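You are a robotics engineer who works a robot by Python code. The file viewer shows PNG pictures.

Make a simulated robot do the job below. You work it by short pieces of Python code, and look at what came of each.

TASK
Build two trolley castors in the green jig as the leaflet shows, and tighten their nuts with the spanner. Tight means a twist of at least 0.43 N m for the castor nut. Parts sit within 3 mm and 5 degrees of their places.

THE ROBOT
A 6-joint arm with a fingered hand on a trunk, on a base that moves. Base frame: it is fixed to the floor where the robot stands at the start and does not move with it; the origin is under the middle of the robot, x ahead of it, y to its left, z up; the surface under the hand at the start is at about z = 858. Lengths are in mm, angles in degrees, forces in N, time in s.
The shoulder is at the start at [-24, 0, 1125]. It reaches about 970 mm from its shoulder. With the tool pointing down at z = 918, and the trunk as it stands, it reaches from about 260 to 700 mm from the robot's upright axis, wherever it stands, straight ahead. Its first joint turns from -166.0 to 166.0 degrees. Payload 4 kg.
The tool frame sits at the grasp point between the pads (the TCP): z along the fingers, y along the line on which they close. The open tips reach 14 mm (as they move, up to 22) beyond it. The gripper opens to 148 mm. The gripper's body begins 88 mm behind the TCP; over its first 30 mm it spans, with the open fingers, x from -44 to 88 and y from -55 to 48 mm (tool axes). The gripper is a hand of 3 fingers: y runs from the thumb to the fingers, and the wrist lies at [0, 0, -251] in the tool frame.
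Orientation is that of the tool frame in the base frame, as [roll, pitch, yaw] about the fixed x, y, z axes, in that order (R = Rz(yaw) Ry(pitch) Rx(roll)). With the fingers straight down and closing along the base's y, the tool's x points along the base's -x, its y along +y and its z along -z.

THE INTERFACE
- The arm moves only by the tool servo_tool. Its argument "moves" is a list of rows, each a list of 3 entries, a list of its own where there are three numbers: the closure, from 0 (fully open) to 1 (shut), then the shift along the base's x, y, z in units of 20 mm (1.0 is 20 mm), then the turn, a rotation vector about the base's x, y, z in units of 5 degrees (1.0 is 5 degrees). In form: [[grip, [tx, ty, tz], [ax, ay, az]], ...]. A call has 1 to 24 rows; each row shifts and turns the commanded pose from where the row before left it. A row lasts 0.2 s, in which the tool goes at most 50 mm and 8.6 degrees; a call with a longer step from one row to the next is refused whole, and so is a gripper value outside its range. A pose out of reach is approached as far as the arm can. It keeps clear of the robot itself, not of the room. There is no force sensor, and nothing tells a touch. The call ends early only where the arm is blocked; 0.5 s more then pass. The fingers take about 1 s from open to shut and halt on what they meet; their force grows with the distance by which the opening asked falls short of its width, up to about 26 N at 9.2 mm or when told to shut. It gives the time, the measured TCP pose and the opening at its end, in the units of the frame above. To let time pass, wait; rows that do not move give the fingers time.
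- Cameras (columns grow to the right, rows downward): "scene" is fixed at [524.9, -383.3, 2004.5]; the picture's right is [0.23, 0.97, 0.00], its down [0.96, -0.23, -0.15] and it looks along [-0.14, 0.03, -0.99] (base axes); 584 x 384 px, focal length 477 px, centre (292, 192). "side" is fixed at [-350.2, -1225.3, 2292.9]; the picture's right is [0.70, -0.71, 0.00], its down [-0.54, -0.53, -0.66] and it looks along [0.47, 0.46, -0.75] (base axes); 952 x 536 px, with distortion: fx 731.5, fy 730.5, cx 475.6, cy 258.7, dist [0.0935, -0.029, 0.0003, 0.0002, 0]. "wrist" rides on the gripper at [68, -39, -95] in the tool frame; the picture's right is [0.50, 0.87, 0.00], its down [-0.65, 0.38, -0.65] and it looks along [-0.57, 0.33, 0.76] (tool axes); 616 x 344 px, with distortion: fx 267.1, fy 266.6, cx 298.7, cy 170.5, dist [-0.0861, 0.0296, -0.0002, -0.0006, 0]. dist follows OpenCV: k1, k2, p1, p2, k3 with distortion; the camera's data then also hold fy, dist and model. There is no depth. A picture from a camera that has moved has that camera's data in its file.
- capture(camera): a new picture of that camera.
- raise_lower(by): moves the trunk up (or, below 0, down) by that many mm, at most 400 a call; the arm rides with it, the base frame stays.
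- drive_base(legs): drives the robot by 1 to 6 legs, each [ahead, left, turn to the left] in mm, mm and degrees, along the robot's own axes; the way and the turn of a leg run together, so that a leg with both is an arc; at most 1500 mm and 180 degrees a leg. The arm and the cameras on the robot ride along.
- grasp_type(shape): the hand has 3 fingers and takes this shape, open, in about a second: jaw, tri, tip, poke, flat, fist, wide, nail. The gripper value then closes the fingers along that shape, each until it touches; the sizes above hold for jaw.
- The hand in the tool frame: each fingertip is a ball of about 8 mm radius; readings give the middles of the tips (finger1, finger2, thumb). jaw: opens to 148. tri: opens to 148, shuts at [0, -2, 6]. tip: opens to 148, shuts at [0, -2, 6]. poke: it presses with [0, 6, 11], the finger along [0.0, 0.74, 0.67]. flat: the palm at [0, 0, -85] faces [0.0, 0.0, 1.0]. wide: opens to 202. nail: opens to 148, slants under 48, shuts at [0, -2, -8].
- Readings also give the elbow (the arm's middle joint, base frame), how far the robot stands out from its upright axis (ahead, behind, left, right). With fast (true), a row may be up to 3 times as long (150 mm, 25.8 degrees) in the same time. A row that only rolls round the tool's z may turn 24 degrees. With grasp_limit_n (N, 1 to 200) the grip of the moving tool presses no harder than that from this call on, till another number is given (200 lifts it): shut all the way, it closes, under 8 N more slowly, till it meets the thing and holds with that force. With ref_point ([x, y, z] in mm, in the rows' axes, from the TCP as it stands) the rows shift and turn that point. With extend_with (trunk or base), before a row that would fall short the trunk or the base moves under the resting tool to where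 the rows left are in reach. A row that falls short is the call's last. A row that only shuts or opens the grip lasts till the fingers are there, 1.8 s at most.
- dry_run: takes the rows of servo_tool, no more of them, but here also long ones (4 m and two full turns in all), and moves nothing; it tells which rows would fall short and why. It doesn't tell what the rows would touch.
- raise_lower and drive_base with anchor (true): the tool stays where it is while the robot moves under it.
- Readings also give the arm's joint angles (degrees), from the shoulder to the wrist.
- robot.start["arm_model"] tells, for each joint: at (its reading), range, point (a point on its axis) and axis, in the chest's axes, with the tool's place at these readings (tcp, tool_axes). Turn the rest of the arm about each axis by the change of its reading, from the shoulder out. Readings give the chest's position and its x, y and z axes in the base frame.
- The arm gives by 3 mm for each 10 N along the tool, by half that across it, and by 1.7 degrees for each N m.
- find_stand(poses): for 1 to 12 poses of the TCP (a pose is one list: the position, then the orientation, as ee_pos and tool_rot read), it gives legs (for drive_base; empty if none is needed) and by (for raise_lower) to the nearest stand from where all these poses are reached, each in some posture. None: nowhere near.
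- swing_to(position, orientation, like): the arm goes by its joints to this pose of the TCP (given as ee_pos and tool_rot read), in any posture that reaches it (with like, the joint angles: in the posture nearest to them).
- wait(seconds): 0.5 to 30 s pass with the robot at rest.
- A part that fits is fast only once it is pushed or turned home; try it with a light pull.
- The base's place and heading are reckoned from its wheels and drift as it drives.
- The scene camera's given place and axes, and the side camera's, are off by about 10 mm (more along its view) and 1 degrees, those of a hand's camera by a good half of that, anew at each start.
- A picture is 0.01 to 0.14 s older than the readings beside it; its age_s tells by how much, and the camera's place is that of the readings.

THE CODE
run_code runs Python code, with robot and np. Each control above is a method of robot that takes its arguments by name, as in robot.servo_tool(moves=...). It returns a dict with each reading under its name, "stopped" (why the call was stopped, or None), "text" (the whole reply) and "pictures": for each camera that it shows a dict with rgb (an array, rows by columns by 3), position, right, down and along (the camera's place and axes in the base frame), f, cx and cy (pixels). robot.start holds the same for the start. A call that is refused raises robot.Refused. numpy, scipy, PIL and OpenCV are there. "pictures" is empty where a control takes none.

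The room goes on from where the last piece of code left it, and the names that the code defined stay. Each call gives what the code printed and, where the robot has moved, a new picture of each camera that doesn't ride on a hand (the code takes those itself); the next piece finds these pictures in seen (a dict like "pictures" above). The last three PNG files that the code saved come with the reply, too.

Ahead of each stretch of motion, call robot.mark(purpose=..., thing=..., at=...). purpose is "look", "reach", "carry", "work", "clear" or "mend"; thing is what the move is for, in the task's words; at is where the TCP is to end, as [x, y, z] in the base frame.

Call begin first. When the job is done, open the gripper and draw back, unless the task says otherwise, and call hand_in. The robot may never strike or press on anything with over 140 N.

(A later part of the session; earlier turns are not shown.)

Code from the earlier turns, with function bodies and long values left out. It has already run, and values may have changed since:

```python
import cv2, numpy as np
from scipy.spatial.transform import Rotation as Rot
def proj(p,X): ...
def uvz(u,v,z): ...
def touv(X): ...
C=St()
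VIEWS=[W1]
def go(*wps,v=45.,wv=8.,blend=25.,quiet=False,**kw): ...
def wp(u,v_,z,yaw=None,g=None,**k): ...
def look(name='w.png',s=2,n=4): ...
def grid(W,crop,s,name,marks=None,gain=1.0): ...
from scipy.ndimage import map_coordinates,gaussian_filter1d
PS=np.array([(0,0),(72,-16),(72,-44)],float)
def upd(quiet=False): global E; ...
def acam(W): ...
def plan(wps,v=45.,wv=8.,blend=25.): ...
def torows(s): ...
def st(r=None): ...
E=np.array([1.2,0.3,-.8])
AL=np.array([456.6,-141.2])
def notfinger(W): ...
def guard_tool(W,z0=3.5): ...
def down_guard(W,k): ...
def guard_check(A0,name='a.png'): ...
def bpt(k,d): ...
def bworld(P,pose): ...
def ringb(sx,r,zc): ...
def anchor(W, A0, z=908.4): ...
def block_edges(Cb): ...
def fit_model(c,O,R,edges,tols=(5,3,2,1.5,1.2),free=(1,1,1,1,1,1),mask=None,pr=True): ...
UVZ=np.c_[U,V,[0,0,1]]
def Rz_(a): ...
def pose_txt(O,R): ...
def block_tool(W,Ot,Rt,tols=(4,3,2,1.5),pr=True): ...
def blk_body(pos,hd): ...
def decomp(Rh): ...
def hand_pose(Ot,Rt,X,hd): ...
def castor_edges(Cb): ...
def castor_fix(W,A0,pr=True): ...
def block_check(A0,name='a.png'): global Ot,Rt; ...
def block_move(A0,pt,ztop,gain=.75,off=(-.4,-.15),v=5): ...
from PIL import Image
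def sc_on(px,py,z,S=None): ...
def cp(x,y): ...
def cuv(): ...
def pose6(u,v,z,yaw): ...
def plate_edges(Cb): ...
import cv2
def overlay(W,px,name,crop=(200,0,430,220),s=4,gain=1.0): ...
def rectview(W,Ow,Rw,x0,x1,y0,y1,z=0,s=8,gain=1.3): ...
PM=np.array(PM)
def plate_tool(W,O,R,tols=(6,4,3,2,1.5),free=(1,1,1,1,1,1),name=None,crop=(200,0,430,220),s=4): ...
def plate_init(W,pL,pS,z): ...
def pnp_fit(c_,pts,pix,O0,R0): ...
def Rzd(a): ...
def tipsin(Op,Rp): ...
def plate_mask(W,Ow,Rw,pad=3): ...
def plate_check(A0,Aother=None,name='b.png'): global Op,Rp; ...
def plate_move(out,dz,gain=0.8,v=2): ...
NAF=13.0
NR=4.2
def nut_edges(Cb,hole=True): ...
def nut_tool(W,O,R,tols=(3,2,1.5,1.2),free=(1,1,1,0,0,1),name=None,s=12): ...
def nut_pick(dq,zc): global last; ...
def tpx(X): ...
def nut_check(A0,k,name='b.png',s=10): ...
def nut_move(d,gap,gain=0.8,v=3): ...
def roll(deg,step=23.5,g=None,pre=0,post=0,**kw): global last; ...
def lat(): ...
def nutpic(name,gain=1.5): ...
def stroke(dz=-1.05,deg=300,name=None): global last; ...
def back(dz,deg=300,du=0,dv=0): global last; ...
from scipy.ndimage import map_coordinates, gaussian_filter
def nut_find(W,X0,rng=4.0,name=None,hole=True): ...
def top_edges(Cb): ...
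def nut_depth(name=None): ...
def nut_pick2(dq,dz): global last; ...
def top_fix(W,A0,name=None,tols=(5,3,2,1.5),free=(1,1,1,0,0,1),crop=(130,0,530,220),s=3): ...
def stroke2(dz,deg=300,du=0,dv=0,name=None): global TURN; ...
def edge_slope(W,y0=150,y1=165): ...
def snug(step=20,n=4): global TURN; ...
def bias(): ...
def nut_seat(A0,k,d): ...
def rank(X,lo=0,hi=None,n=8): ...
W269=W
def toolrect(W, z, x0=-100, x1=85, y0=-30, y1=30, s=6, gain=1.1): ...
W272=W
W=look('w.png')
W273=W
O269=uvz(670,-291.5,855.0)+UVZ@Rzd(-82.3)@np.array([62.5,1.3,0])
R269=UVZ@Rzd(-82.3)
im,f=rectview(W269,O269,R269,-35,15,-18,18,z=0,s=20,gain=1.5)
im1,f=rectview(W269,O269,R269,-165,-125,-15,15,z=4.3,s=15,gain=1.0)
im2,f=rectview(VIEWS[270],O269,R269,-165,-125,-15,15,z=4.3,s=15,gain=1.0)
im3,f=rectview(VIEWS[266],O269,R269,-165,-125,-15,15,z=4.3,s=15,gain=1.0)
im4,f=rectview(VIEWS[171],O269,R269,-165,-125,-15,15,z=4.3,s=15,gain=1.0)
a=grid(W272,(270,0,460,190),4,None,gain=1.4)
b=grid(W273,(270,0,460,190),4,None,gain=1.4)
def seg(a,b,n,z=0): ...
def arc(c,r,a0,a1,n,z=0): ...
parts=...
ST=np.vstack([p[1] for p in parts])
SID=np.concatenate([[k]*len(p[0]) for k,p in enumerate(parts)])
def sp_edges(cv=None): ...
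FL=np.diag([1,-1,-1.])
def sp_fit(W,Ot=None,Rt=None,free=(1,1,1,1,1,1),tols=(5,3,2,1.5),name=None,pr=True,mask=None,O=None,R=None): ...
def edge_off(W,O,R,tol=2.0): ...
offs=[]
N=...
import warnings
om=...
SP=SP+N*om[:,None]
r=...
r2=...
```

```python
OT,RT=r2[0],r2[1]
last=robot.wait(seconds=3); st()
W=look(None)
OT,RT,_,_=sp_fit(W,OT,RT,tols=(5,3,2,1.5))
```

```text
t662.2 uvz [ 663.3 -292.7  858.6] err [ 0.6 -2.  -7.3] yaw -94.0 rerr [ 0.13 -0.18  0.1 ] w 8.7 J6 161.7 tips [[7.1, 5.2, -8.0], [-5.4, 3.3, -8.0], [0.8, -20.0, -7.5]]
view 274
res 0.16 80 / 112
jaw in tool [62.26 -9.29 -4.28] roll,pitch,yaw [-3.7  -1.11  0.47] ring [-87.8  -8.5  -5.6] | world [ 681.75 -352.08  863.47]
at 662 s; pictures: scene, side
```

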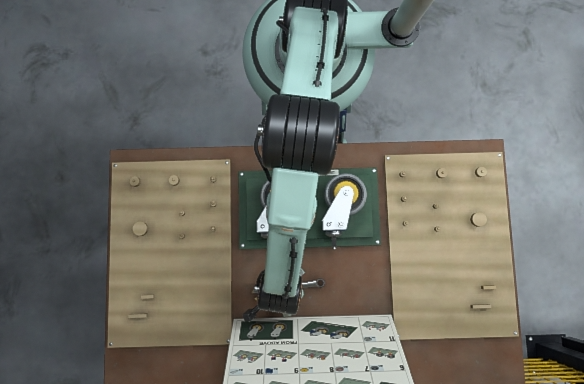

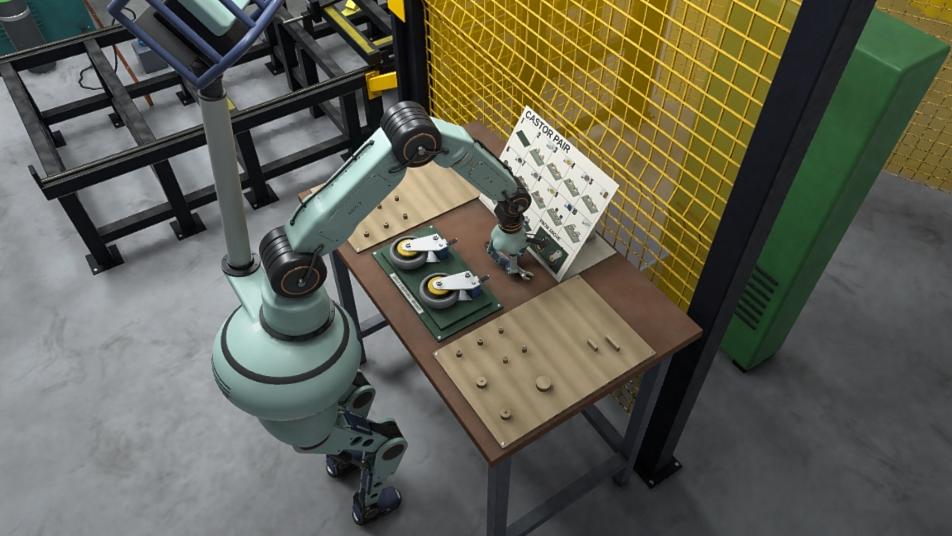

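```python
print(PM,PS)
NUTS={'La':np.array([456.6,-141.2]),'Ll':np.array([528.6,-157.2]),'Ra':np.array([456.8,-291.1]),'Rl':np.array([528.8,-307.1])}
def sp_pose(X,psi,yaw_near,Ot=None,Rt=None):
    # hand pose that puts the jaw centre (top face) at X (uvz), shaft heading psi (table az, hand->jaw), level
    Ot=OT if Ot is None else Ot; Rt=RT if Rt is None else Rt
    Rh=UVZ@Rzd(psi)@Rt.T; yaw,t=decomp(Rh); yaw=yaw_near+(yaw-yaw_near+180)%360-180
    return np.array(X,float)-touv(Rh@Ot),yaw,t
p,y,t=sp_pose([*NUTS['La'],944],100.4+180,268); print(p,y,t)
E0=np.array([2,-2,-5.5])
wps=[wp(662.7,-290.7,958,-94,1.0,v=12,b=20,t=(0,0)),wp(*(p-E0+[0,0,6]),y-10,1.0,v=20,b=4,t=t),wp(*(p-E0),y,1.0,v=6,t=t)]
s=plan(wps,45,16,25); print(len(s))
r=robot.dry_run(moves=torows(s[np.linspace(0,len(s)-1,24).round().astype(int)])); print(r['text'])
```

```text
[[  3.4  15.8]
 [ 84.   -4. ]
 [ 84.  -56. ]
 [ 60.  -56. ]
 [-10.7 -13.1]
 [-15.7  -3.7]
 [-15.7   7.8]
 [ -7.6  15.2]] [[  0.   0.]
 [ 72. -16.]
 [ 72. -44.]]
[436.9213509  -81.36561925 940.37001584] 268.2127607031989 [ 1.76463953 -3.436857  ]
30
every row is in reach
fingertips at the last pose, as now bent (base frame): [[404.0, -175.0, 946.0], [406.0, -163.0, 946.0], [428.0, -169.0, 947.0]]
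at 662 s; pictures: scene, side
```

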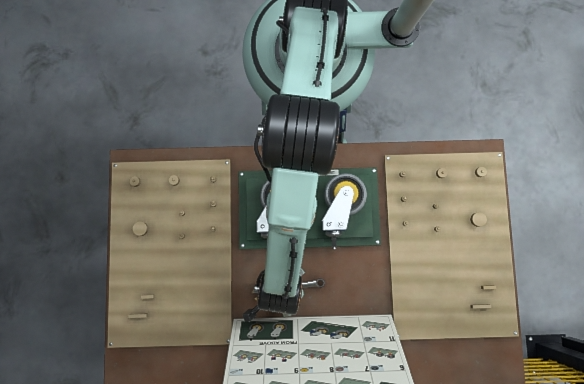

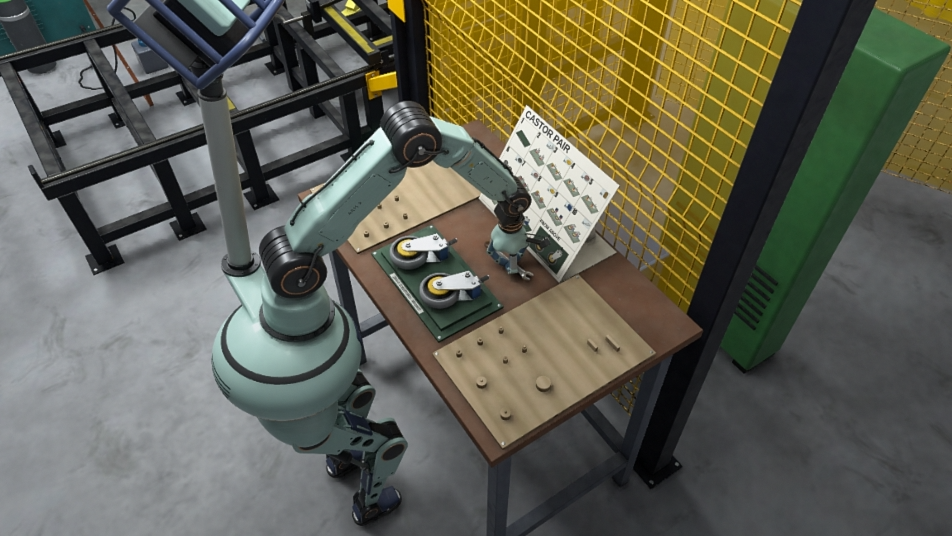

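```python
psi=280.4
d=Rzd(psi)@np.array([1.5,5.5,0])
p,y,t=sp_pose(np.r_[NUTS['La'],943]+d,psi,268)
robot.mark(purpose='carry',thing='spanner',at=list(uvz(*p)))
wps=[wp(662.7,-290.7,960,-94,1.0,v=18,b=15,t=(0,0)),wp(*(p-E0+[0,0,5]),y-8,1.0,v=20,b=4,t=t),wp(*(p-E0),y,1.0,v=6,t=t)]
s=plan(wps,45,21,25); print(len(s))
go(*wps,wv=21,fast=True)
W=look('w.png'); upd()
OT,RT,_,_=sp_fit(W,OT,RT,tols=(5,3,2,1.5))
grid(W,(300,0,480,120),7,'a.png',gain=1.1)
```

```text
23
t667.2 uvz [441.1 -83.4 938.5] err [ 0.5 -3.6 -6.4] yaw 268.2 rerr [ 0.41 -0.24 -0.06] w 8.5 J6 -159.0 tips [[7.1, 5.2, -8.0], [-5.3, 4.0, -7.9], [0.8, -19.1, -7.7]]
view 275
true [441.25 -82.76 938.02] E [ 0.65 -2.91 -6.85] cam-ee [ 0.2  1.3 -1. ] rot [ 0.38 -0.03  0.01]
res 0.18 73 / 112
jaw in tool [ 62.34 -10.82  -4.6 ] roll,pitch,yaw [-5.5  -1.43  1.37] ring [-87.7  -7.8  -5.1] | world [ 462.44 -142.44  941.69]
at 667 s; pictures: scene, side, w.png, a.png
```

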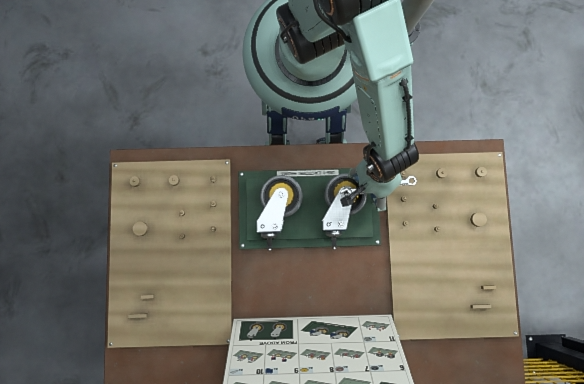

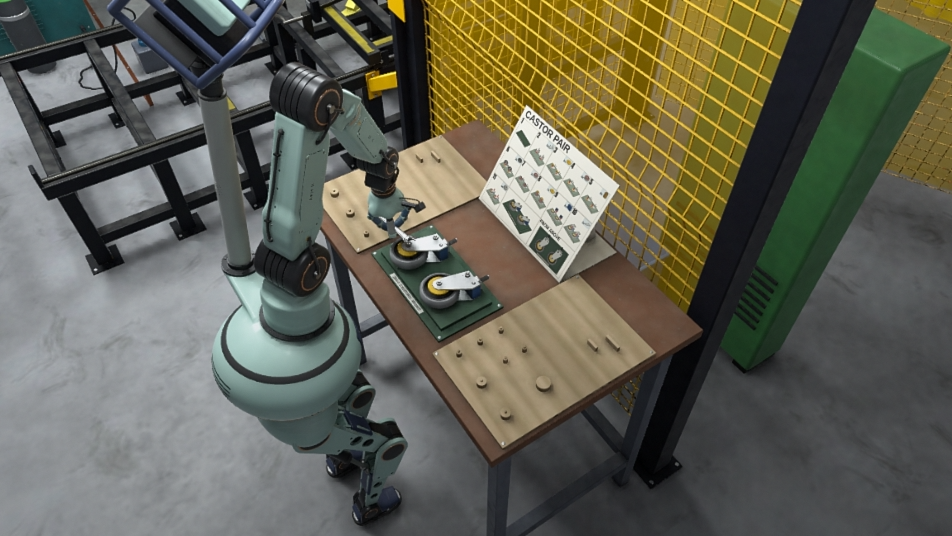

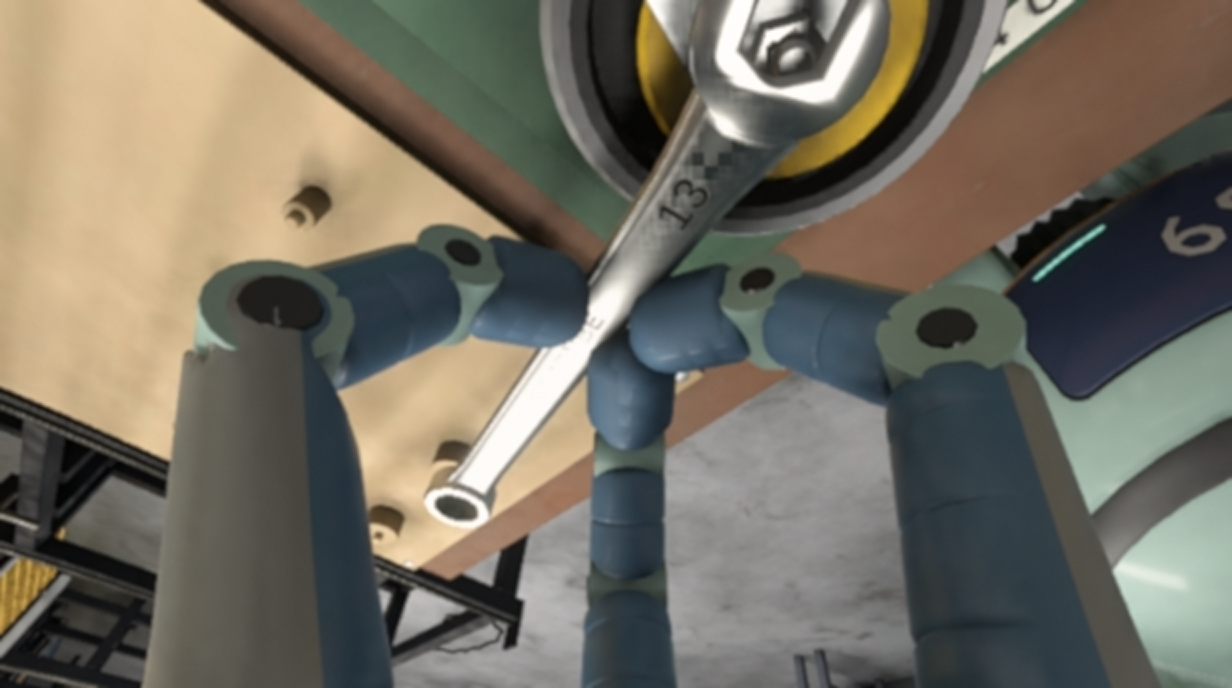

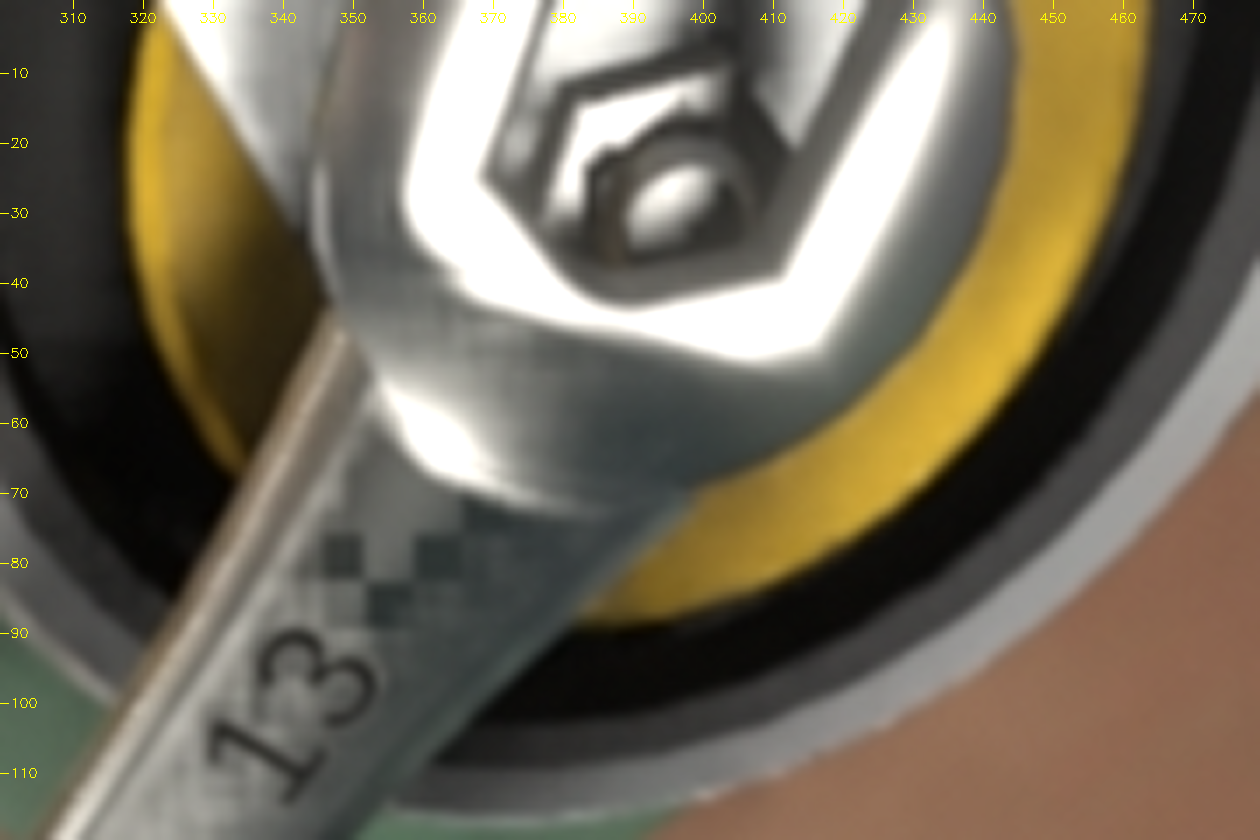

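```python
def sp_world(W,Ot=None,Rt=None):
    c_,p_,R_=acam(W); return p_+R_@(OT if Ot is None else Ot),R_@(RT if Rt is None else Rt)
def sp_mask(W):
    c_,_,_=acam(W);O,R=sp_world(W);m=np.zeros(W['rgb'].shape[:2],np.uint8)
    for z in (0,-2.5,-5):
        a=np.radians(np.r_[np.arange(50,341,10)])
        head=np.r_[np.c_[-1.2+15*np.cos(a),15*np.sin(a)],[[11.7,-3.4],[-1.8,-7.3],[-7.3,0],[-5.5,6.1],[8,9.7]]]
        sh=np.array([[-10,8.5],[-40,6],[-140,6],[-140,-7],[-40,-8.2],[-10,-11.8]])
        for P in (head,sh):
            q=proj(c_,O+np.c_[P,np.full(len(P),z)]@R.T); cv2.fillPoly(m,[np.round(q).astype(np.int32)],1)
    m=cv2.dilate(m,np.ones((5,5),np.uint8))
    return lambda px:m[np.clip(px[:,1].round().astype(int),0,343),np.clip(px[:,0].round().astype(int),0,615)]==0
def castor_fix(W,A0,name=None,tols=(6,4,3,2,1.5),free=(1,1,1,0,0,1),O0=None,R0=None):
    c_,p_,R_=acam(W); nf=notfinger(W); sm=sp_mask(W)
    mk=lambda px:sm(px)&(nf(px)|(np.asarray(px)[...,1]<110))&~((np.asarray(px)[...,1]>117)&(np.abs(np.asarray(px)[...,0]-314)>40)&(np.asarray(px)[...,1]<190))&((np.asarray(px)[...,1]<190)|(np.abs(np.asarray(px)[...,0]-314)<140))
    O,R,px=fit_model(c_,uvz(A0[0]+0.5,A0[1]+1,920.2) if O0 is None else O0,UVZ if R0 is None else R0,top_edges,tols,free,mask=mk)
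    e=Rot.from_matrix(UVZ.T@R).as_euler('xyz',degrees=True)
    print('plate off',(touv(O)-np.r_[A0[0],A0[1],920.2]).round(2),'rot',e.round(2))
    if name:
        ok=(px[:,0]>0)&(px[:,0]<615)&(px[:,1]>0)&(px[:,1]<343); px=px[ok]
        overlay(W,[px[mk(px)]],name,(150,0,570,230),3)
    return O,R
W275=W
Oc,Rc=castor_fix(W,AL,'a.png')
O,R=sp_world(W); Ru=UVZ.T@R; psi=np.degrees(np.arctan2(Ru[1,0],Ru[0,0])); print('psi',psi%360, Rot.from_matrix(Ru).as_euler('xyz',degrees=True))
def nutview(W,X,psi,name,z=6.3,s=24,gain=1.2,dh=0):
    # X: base point on the plate top under the nut; x of the picture = the jaws' axis
    im,f=rectview(W,X,UVZ@Rzd(psi+15.3),-16,16,-16,16,z=z,s=s,gain=gain)
    a=np.radians(np.arange(7)*60+dh);cv2.polylines(im,[np.array([f((7.5*np.cos(x),7.5*np.sin(x))) for x in a])],False,(255,0,255),1,cv2.LINE_AA)
    cv2.drawMarker(im,f((0,0)),(255,0,255))
    if name: Image.fromarray(im).save(name)
    return im
nutview(W,Oc,psi,'b.png')
sp_fit(W,OT,RT,tols=(2,1.5),name='c.png');
```

```text
res 0.08 45 / 203
plate off [-0.13  1.    0.37] rot [0.   0.   0.71]
psi 281.2855125971212 [-1.67522988e+00 -1.51759795e-02 -7.87144874e+01]
res 0.2 73 / 112
jaw in tool [ 62.34 -10.82  -4.6 ] roll,pitch,yaw [-5.51 -1.43  1.37] ring [-87.7  -7.8  -5.1] | world [ 462.44 -142.44  941.68]
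at 667 s; pictures: _1.png, _2.png, c.png
```

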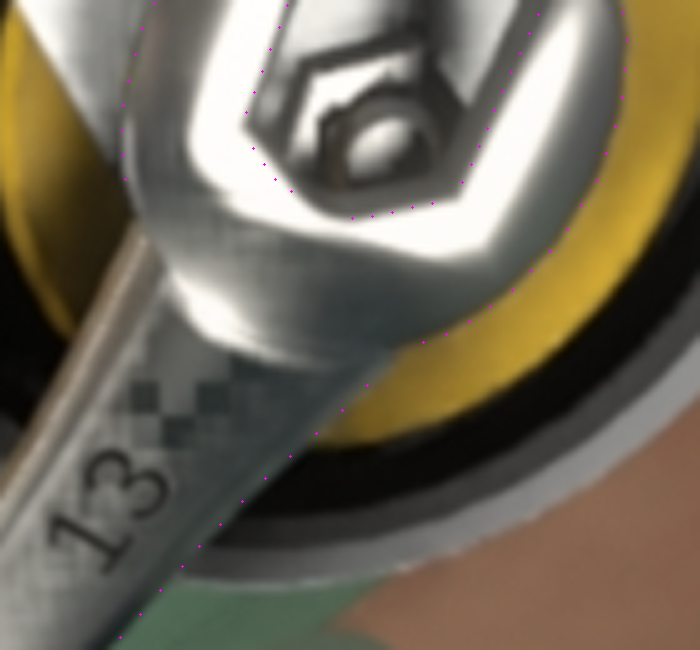

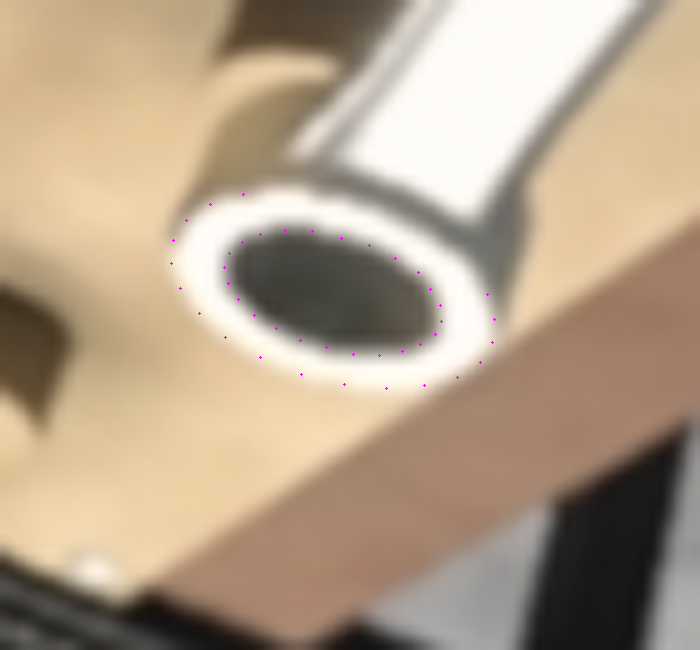

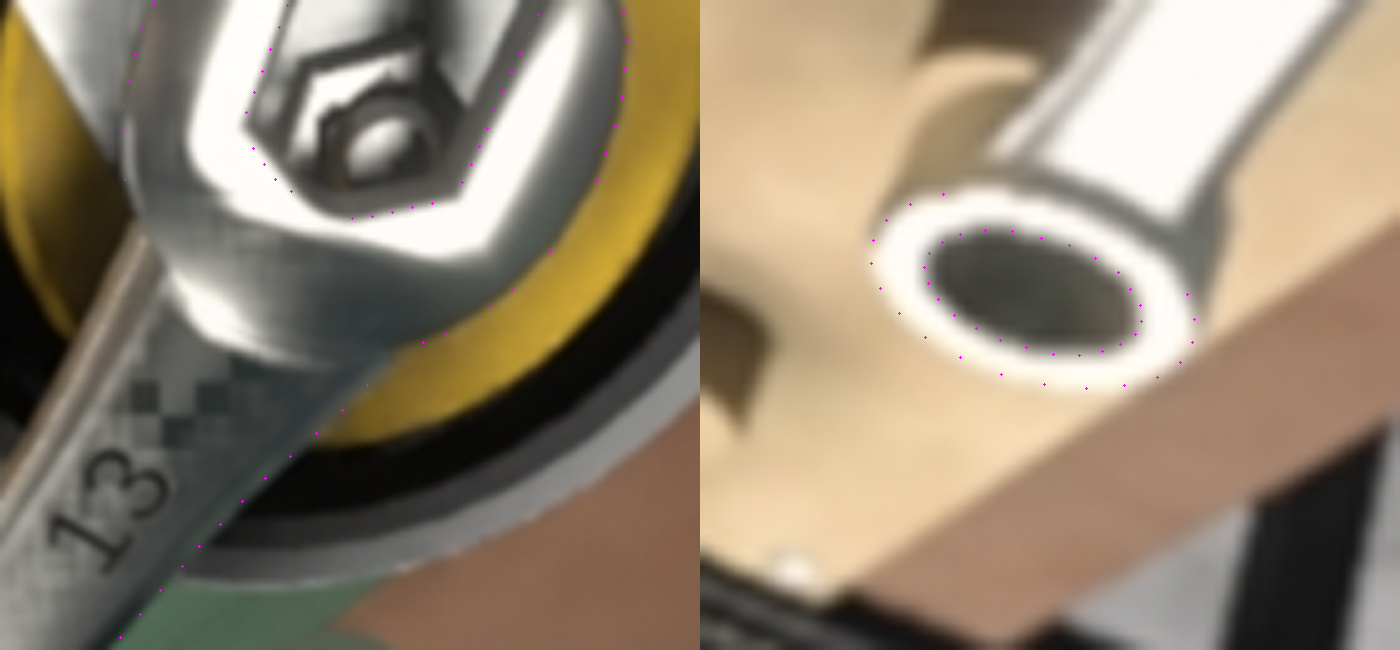

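```python
def sp_show(W,name):
    c_,_,_=acam(W);O,R=sp_world(W);px=proj(c_,O+SP@R.T)
    out=[]
    for crop,s in (((320,0,460,130),5),((195,225,265,290),10)):
        x0,y0,x1,y1=crop;im=cv2.resize(W['rgb'][y0:y1,x0:x1],None,fx=s,fy=s,interpolation=cv2.INTER_CUBIC)
        for q in px: cv2.circle(im,(int(round((q[0]-x0+.5)*s-.5)),int(round((q[1]-y0+.5)*s-.5))),1,(255,0,255),-1)
        out.append(im)
    Image.fromarray(np.hstack(out)).save(name)
Oc,Rc=castor_fix(W,AL,'a.png')
nutview(W,Oc,psi,'b.png');
print(NAF,NR)
```

```text
res 0.08 45 / 203
plate off [-0.13  1.    0.37] rot [0.   0.   0.71]
13.0 4.2
at 667 s; pictures: a.png, b.png
```

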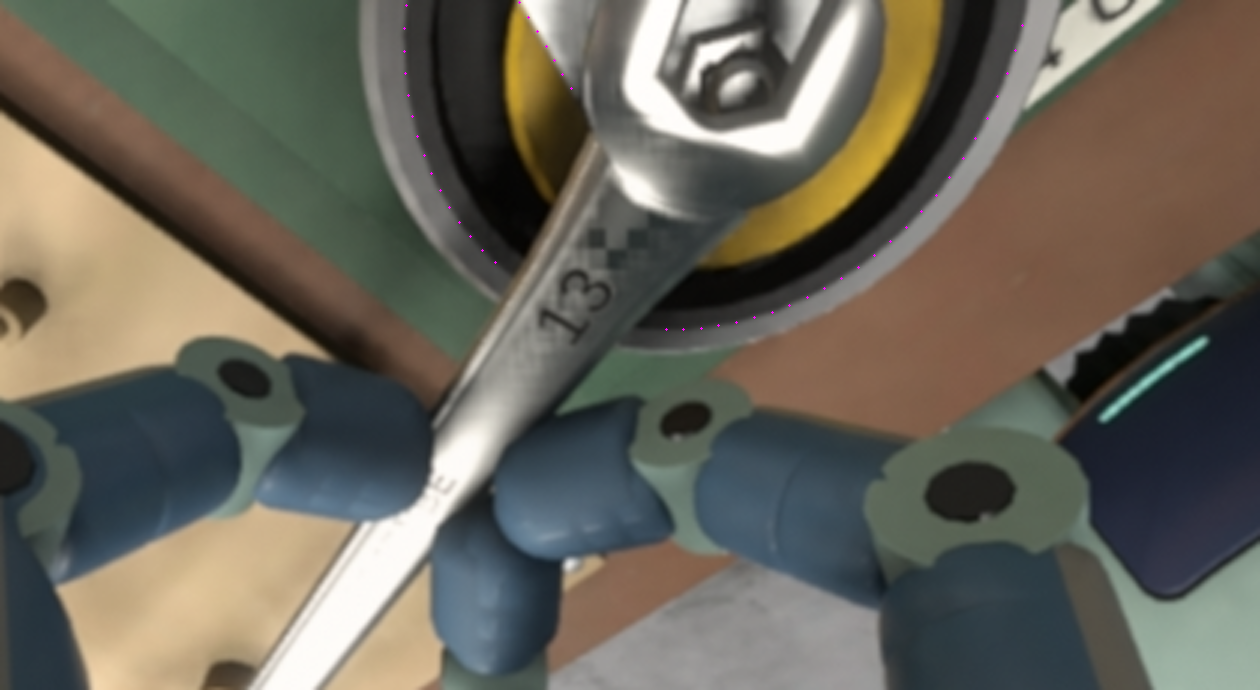

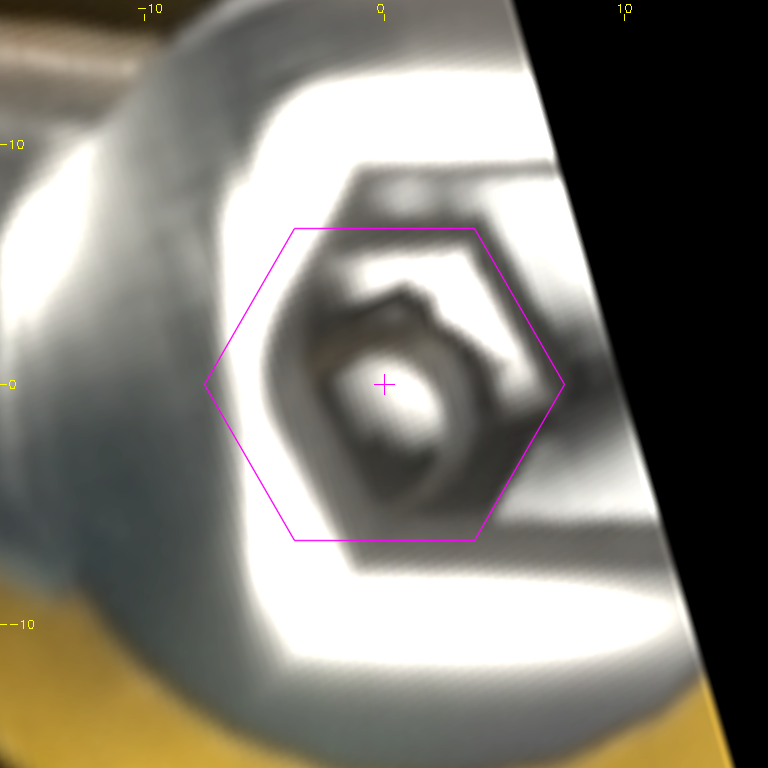

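```python
JA=15.3
def rel_move(W,Xb,psi,gain=1.0,zgain=None):
    # command (uvz,yaw,t) that brings the jaw centre to base point Xb with heading psi, from the pose measured in W
    c_,p_,R_=acam(W)
    p,y,t=sp_pose(touv(Xb),psi,C.yaw)
    y0,t0=decomp(R_); y0=C.yaw+(y0-C.yaw+180)%360-180
    d=p-touv(p_); d[:2]*=gain; d[2]*=gain if zgain is None else zgain
    return cuv()+d,C.yaw+(y-y0),C.t+(t-t0)
def jaw_err(W,Xn):
    O,R=sp_world(W); Ru=UVZ.T@R; e=Rot.from_matrix(Ru).as_euler('xyz',degrees=True)
    d=Rzd(e[2]+JA).T@touv(Xn-O)
    print('nut from jaw centre: along %.2f, left %.2f; jaw top over plate %.2f; roll %.1f pitch %.1f psi %.2f'%(d[0],d[1],-d[2],e[0],e[1],e[2]%360))
    return d,e
psi=281.0
Xb=Oc+UVZ@Rzd(psi+JA)@np.array([-1.0,0,6.3+1.2+4.7])
q,y,t=rel_move(W,Xb,psi); print(q-cuv(),y,t)
mid=cuv()+(q-cuv())*np.array([0.95,0.95,0.35])
robot.mark(purpose='carry',thing='spanner',at=list(uvz(*(q+E))))
go(wp(*mid,y,1.0,v=4,b=2,t=t),wp(*q,y,1.0,v=3,t=t))
W=look(None); upd()
OT,RT,_,_=sp_fit(W,OT,RT,tols=(5,3,2,1.5))
Oc,Rc=castor_fix(W,AL,'a.png'); d,e=jaw_err(W,Oc)
nutview(W,Oc,e[2],'b.png');
```

```text
[-6.0045416   3.26009975 -9.15862238] 267.9477435716219 [ 2.08289956 -5.08848632]
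t668.2 uvz [435.8 -80.2 928.3] err [ 1.2 -3.7 -7.4] yaw 267.9 rerr [-0.04  0.26  0.1 ] w 8.5 J6 -153.9 tips [[7.1, 5.2, -8.0], [-5.3, 4.0, -7.9], [0.8, -19.1, -7.7]]
view 276
true [435.92 -80.11 927.92] E [ 1.32 -3.53 -7.79] cam-ee [ 0.3  0.3 -0.8] rot [-0.08  0.17  0.04]
res 0.22 82 / 112
jaw in tool [62.49 -9.72 -2.77] roll,pitch,yaw [-4.76 -0.72  0.91] ring [-87.5  -7.9  -5.1] | world [ 455.85 -140.15  930.3 ]
res 0.11 44 / 203
plate off [0.6  1.73 0.26] rot [0.   0.   1.03]
nut from jaw centre: along -0.02, left 1.52; jaw top over plate 9.84; roll 0.4 pitch 0.3 psi 280.64
at 668 s; pictures: scene, side, a.png, b.png
```

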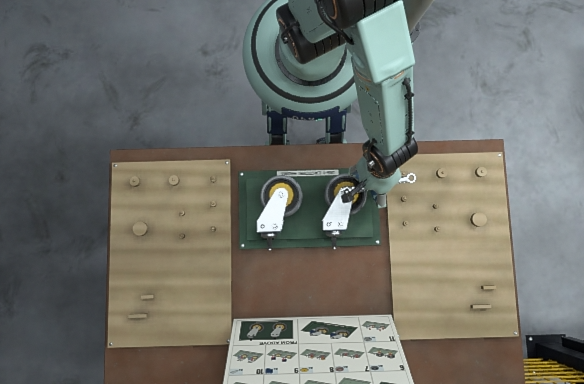

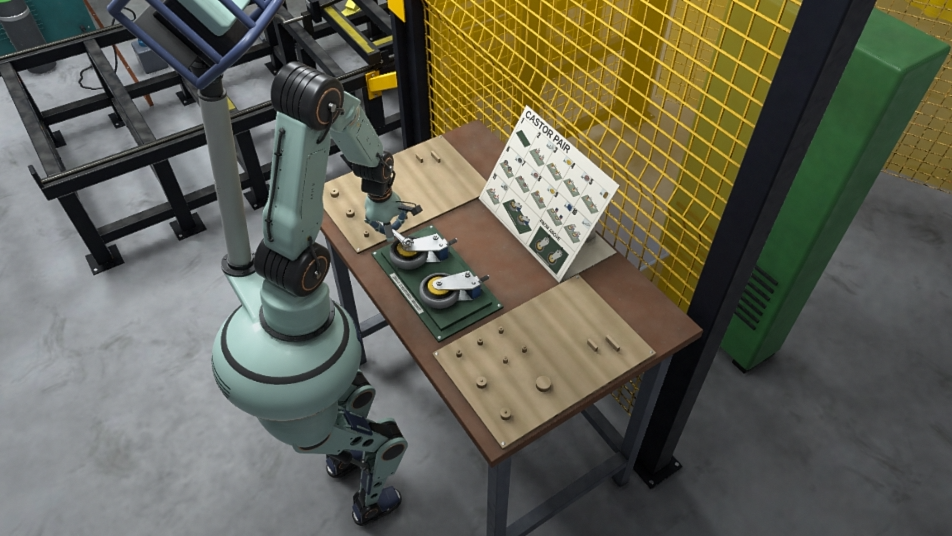

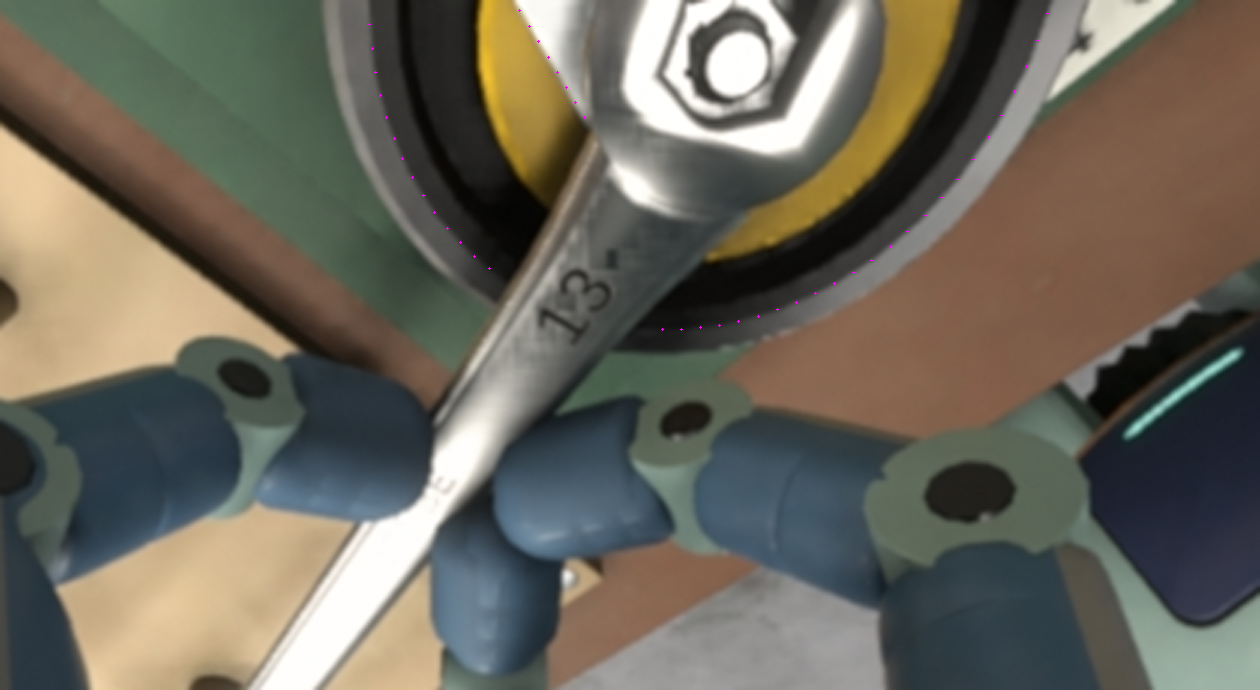

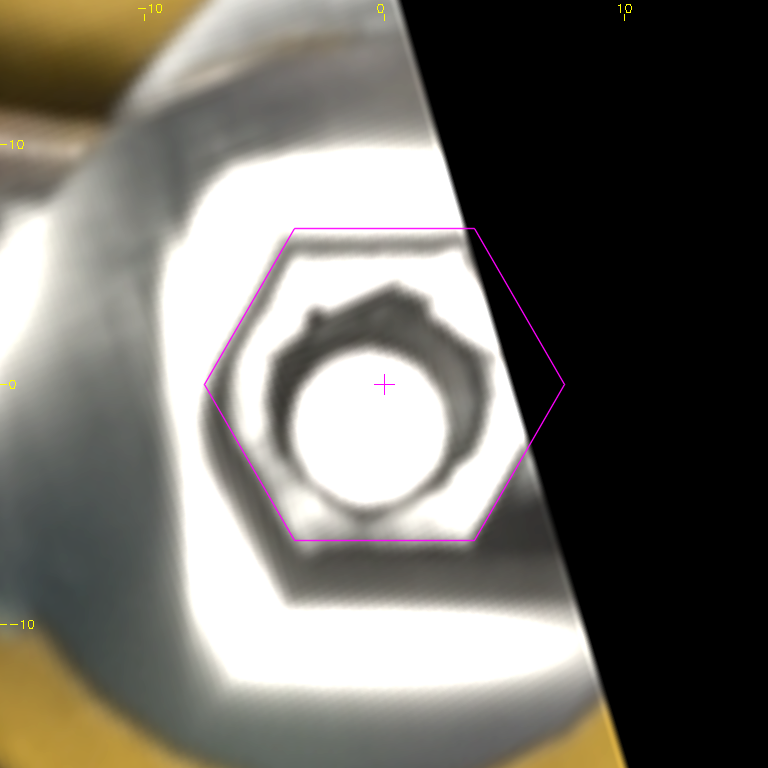

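```python
W276=W
OT=np.array([62.34,-10.72,-4.4]); RT=FL@Rot.from_euler('xyz',[-5.3,-1.35,1.33],degrees=True).as_matrix()
OT,RT,_,_=sp_fit(W,OT,RT,free=(1,1,0,1,1,1),tols=(3,2,1.5)); d,e=jaw_err(W,Oc)
dd=Rzd(e[2]+JA)@np.array([-2.4,-0.5,0])
go(wp(*(cuv()+dd),C.yaw,1.0,v=2))
def check(A0,off=(0,0),names=('a.png','b.png'),zfree=0,tols=(4,3,2,1.5)):
    global W,OT,RT,Oc,Rc,Xn,d,e
    W=look(None); upd()
    OT,RT,_,_=sp_fit(W,OT,RT,free=(1,1,zfree,1,1,1),tols=tols)
    Oc,Rc=castor_fix(W,A0,names[0]); Xn=Oc+Rc@np.array([off[0],off[1],0.]); d,e=jaw_err(W,Xn)
    im=nutview(W,Xn,e[2],None,gain=0.9)
    Image.fromarray(im).save(names[1])
check(AL)
```

```text
res 0.21 76 / 112
jaw in tool [ 62.4  -10.72  -4.4 ] roll,pitch,yaw [-5.72 -1.34  1.31] ring [-87.6  -7.9  -5.1] | world [ 456.67 -139.95  932.02]
nut from jaw centre: along -0.20, left 0.69; jaw top over plate 11.56; roll -0.5 pitch -0.3 psi 280.98
t668.9 uvz [434.2 -79.1 927. ] err [ 1.1 -4.5 -8.7] yaw 267.9 rerr [-0.04  0.26  0.  ] w 8.5 J6 -152.9 tips [[7.1, 5.2, -8.0], [-5.3, 4.0, -7.9], [0.8, -19.1, -7.7]]
view 277
true [434.55 -78.21 927.24] E [ 1.46 -3.56 -8.47] cam-ee [0.7 1.8 0.5] rot [-0.11  0.15 -0.02]
res 0.19 78 / 112
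jaw in tool [ 62.37 -10.77  -4.4 ] roll,pitch,yaw [-6.16 -1.35  1.35] ring [-87.7  -7.9  -5.1] | world [ 455.28 -138.03  931.39]
res 0.09 40 / 202
plate off [ 0.39  1.2  -0.13] rot [0.   0.   1.37]
nut from jaw centre: along 2.52, left 0.66; jaw top over plate 11.32; roll -0.9 pitch -0.4 psi 280.95
at 669 s; pictures: scene, side, a.png, b.png
```

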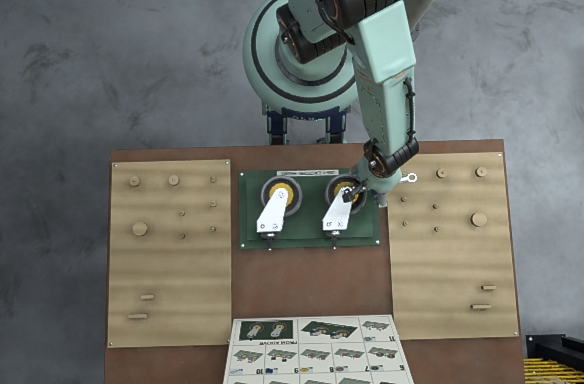

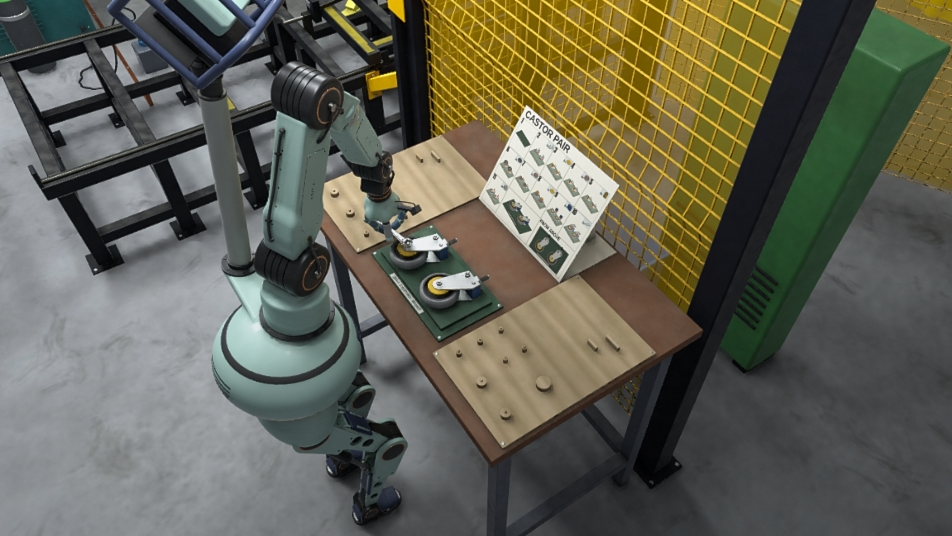

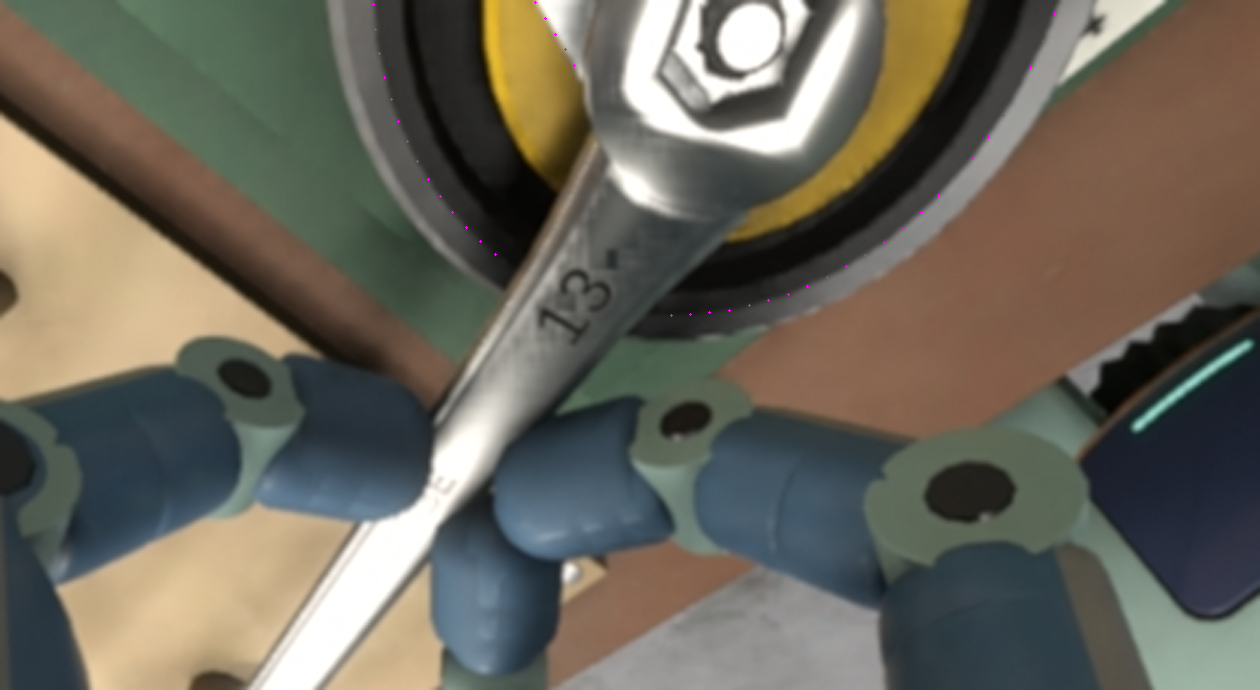

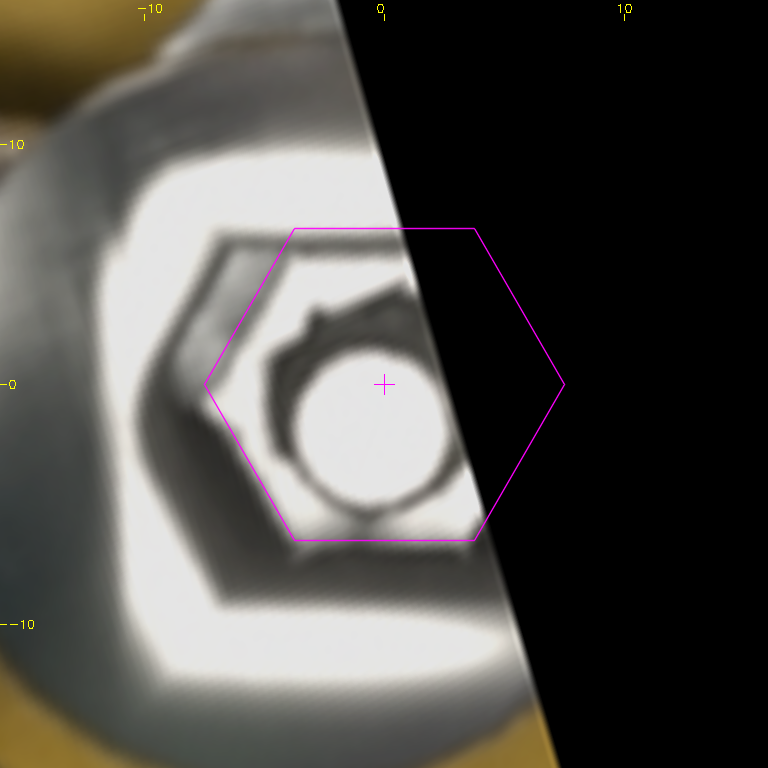

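```python
dd=Rzd(e[2]+JA)@np.array([0,-0.8,0])
q=cuv()+dd
go(wp(*q,C.yaw,1.0,v=2,b=0),wp(*(q+[0,0,-3.0]),C.yaw,1.0,v=1.0))
check(AL,zfree=1)
```

```text
t670.1 uvz [433.8 -78.6 925.1] err [ 1.4 -3.6 -7.6] yaw 267.9 rerr [-0.04  0.26  0.  ] w 8.5 J6 -152.2 tips [[7.7, 4.0, -8.6], [-5.3, 4.0, -7.9], [0.8, -19.1, -7.7]]
view 278
true [433.86 -77.3  924.67] E [ 1.49 -2.29 -8.04] cam-ee [ 0.1  2.6 -0.9] rot [ 0.03  0.29 -0.01]
res 0.19 82 / 112
jaw in tool [62.47 -9.77 -3.11] roll,pitch,yaw [-5.4  -1.04  0.93] ring [-87.6  -7.9  -4.6] | world [ 453.75 -137.34  927.24]
res 0.11 40 / 202
plate off [ 0.51  1.59 -0.16] rot [0.   0.   0.94]
nut from jaw centre: along 3.51, left 2.03; jaw top over plate 7.20; roll -0.3 pitch 0.2 psi 280.58
at 670 s; pictures: scene, side, a.png, b.png
```

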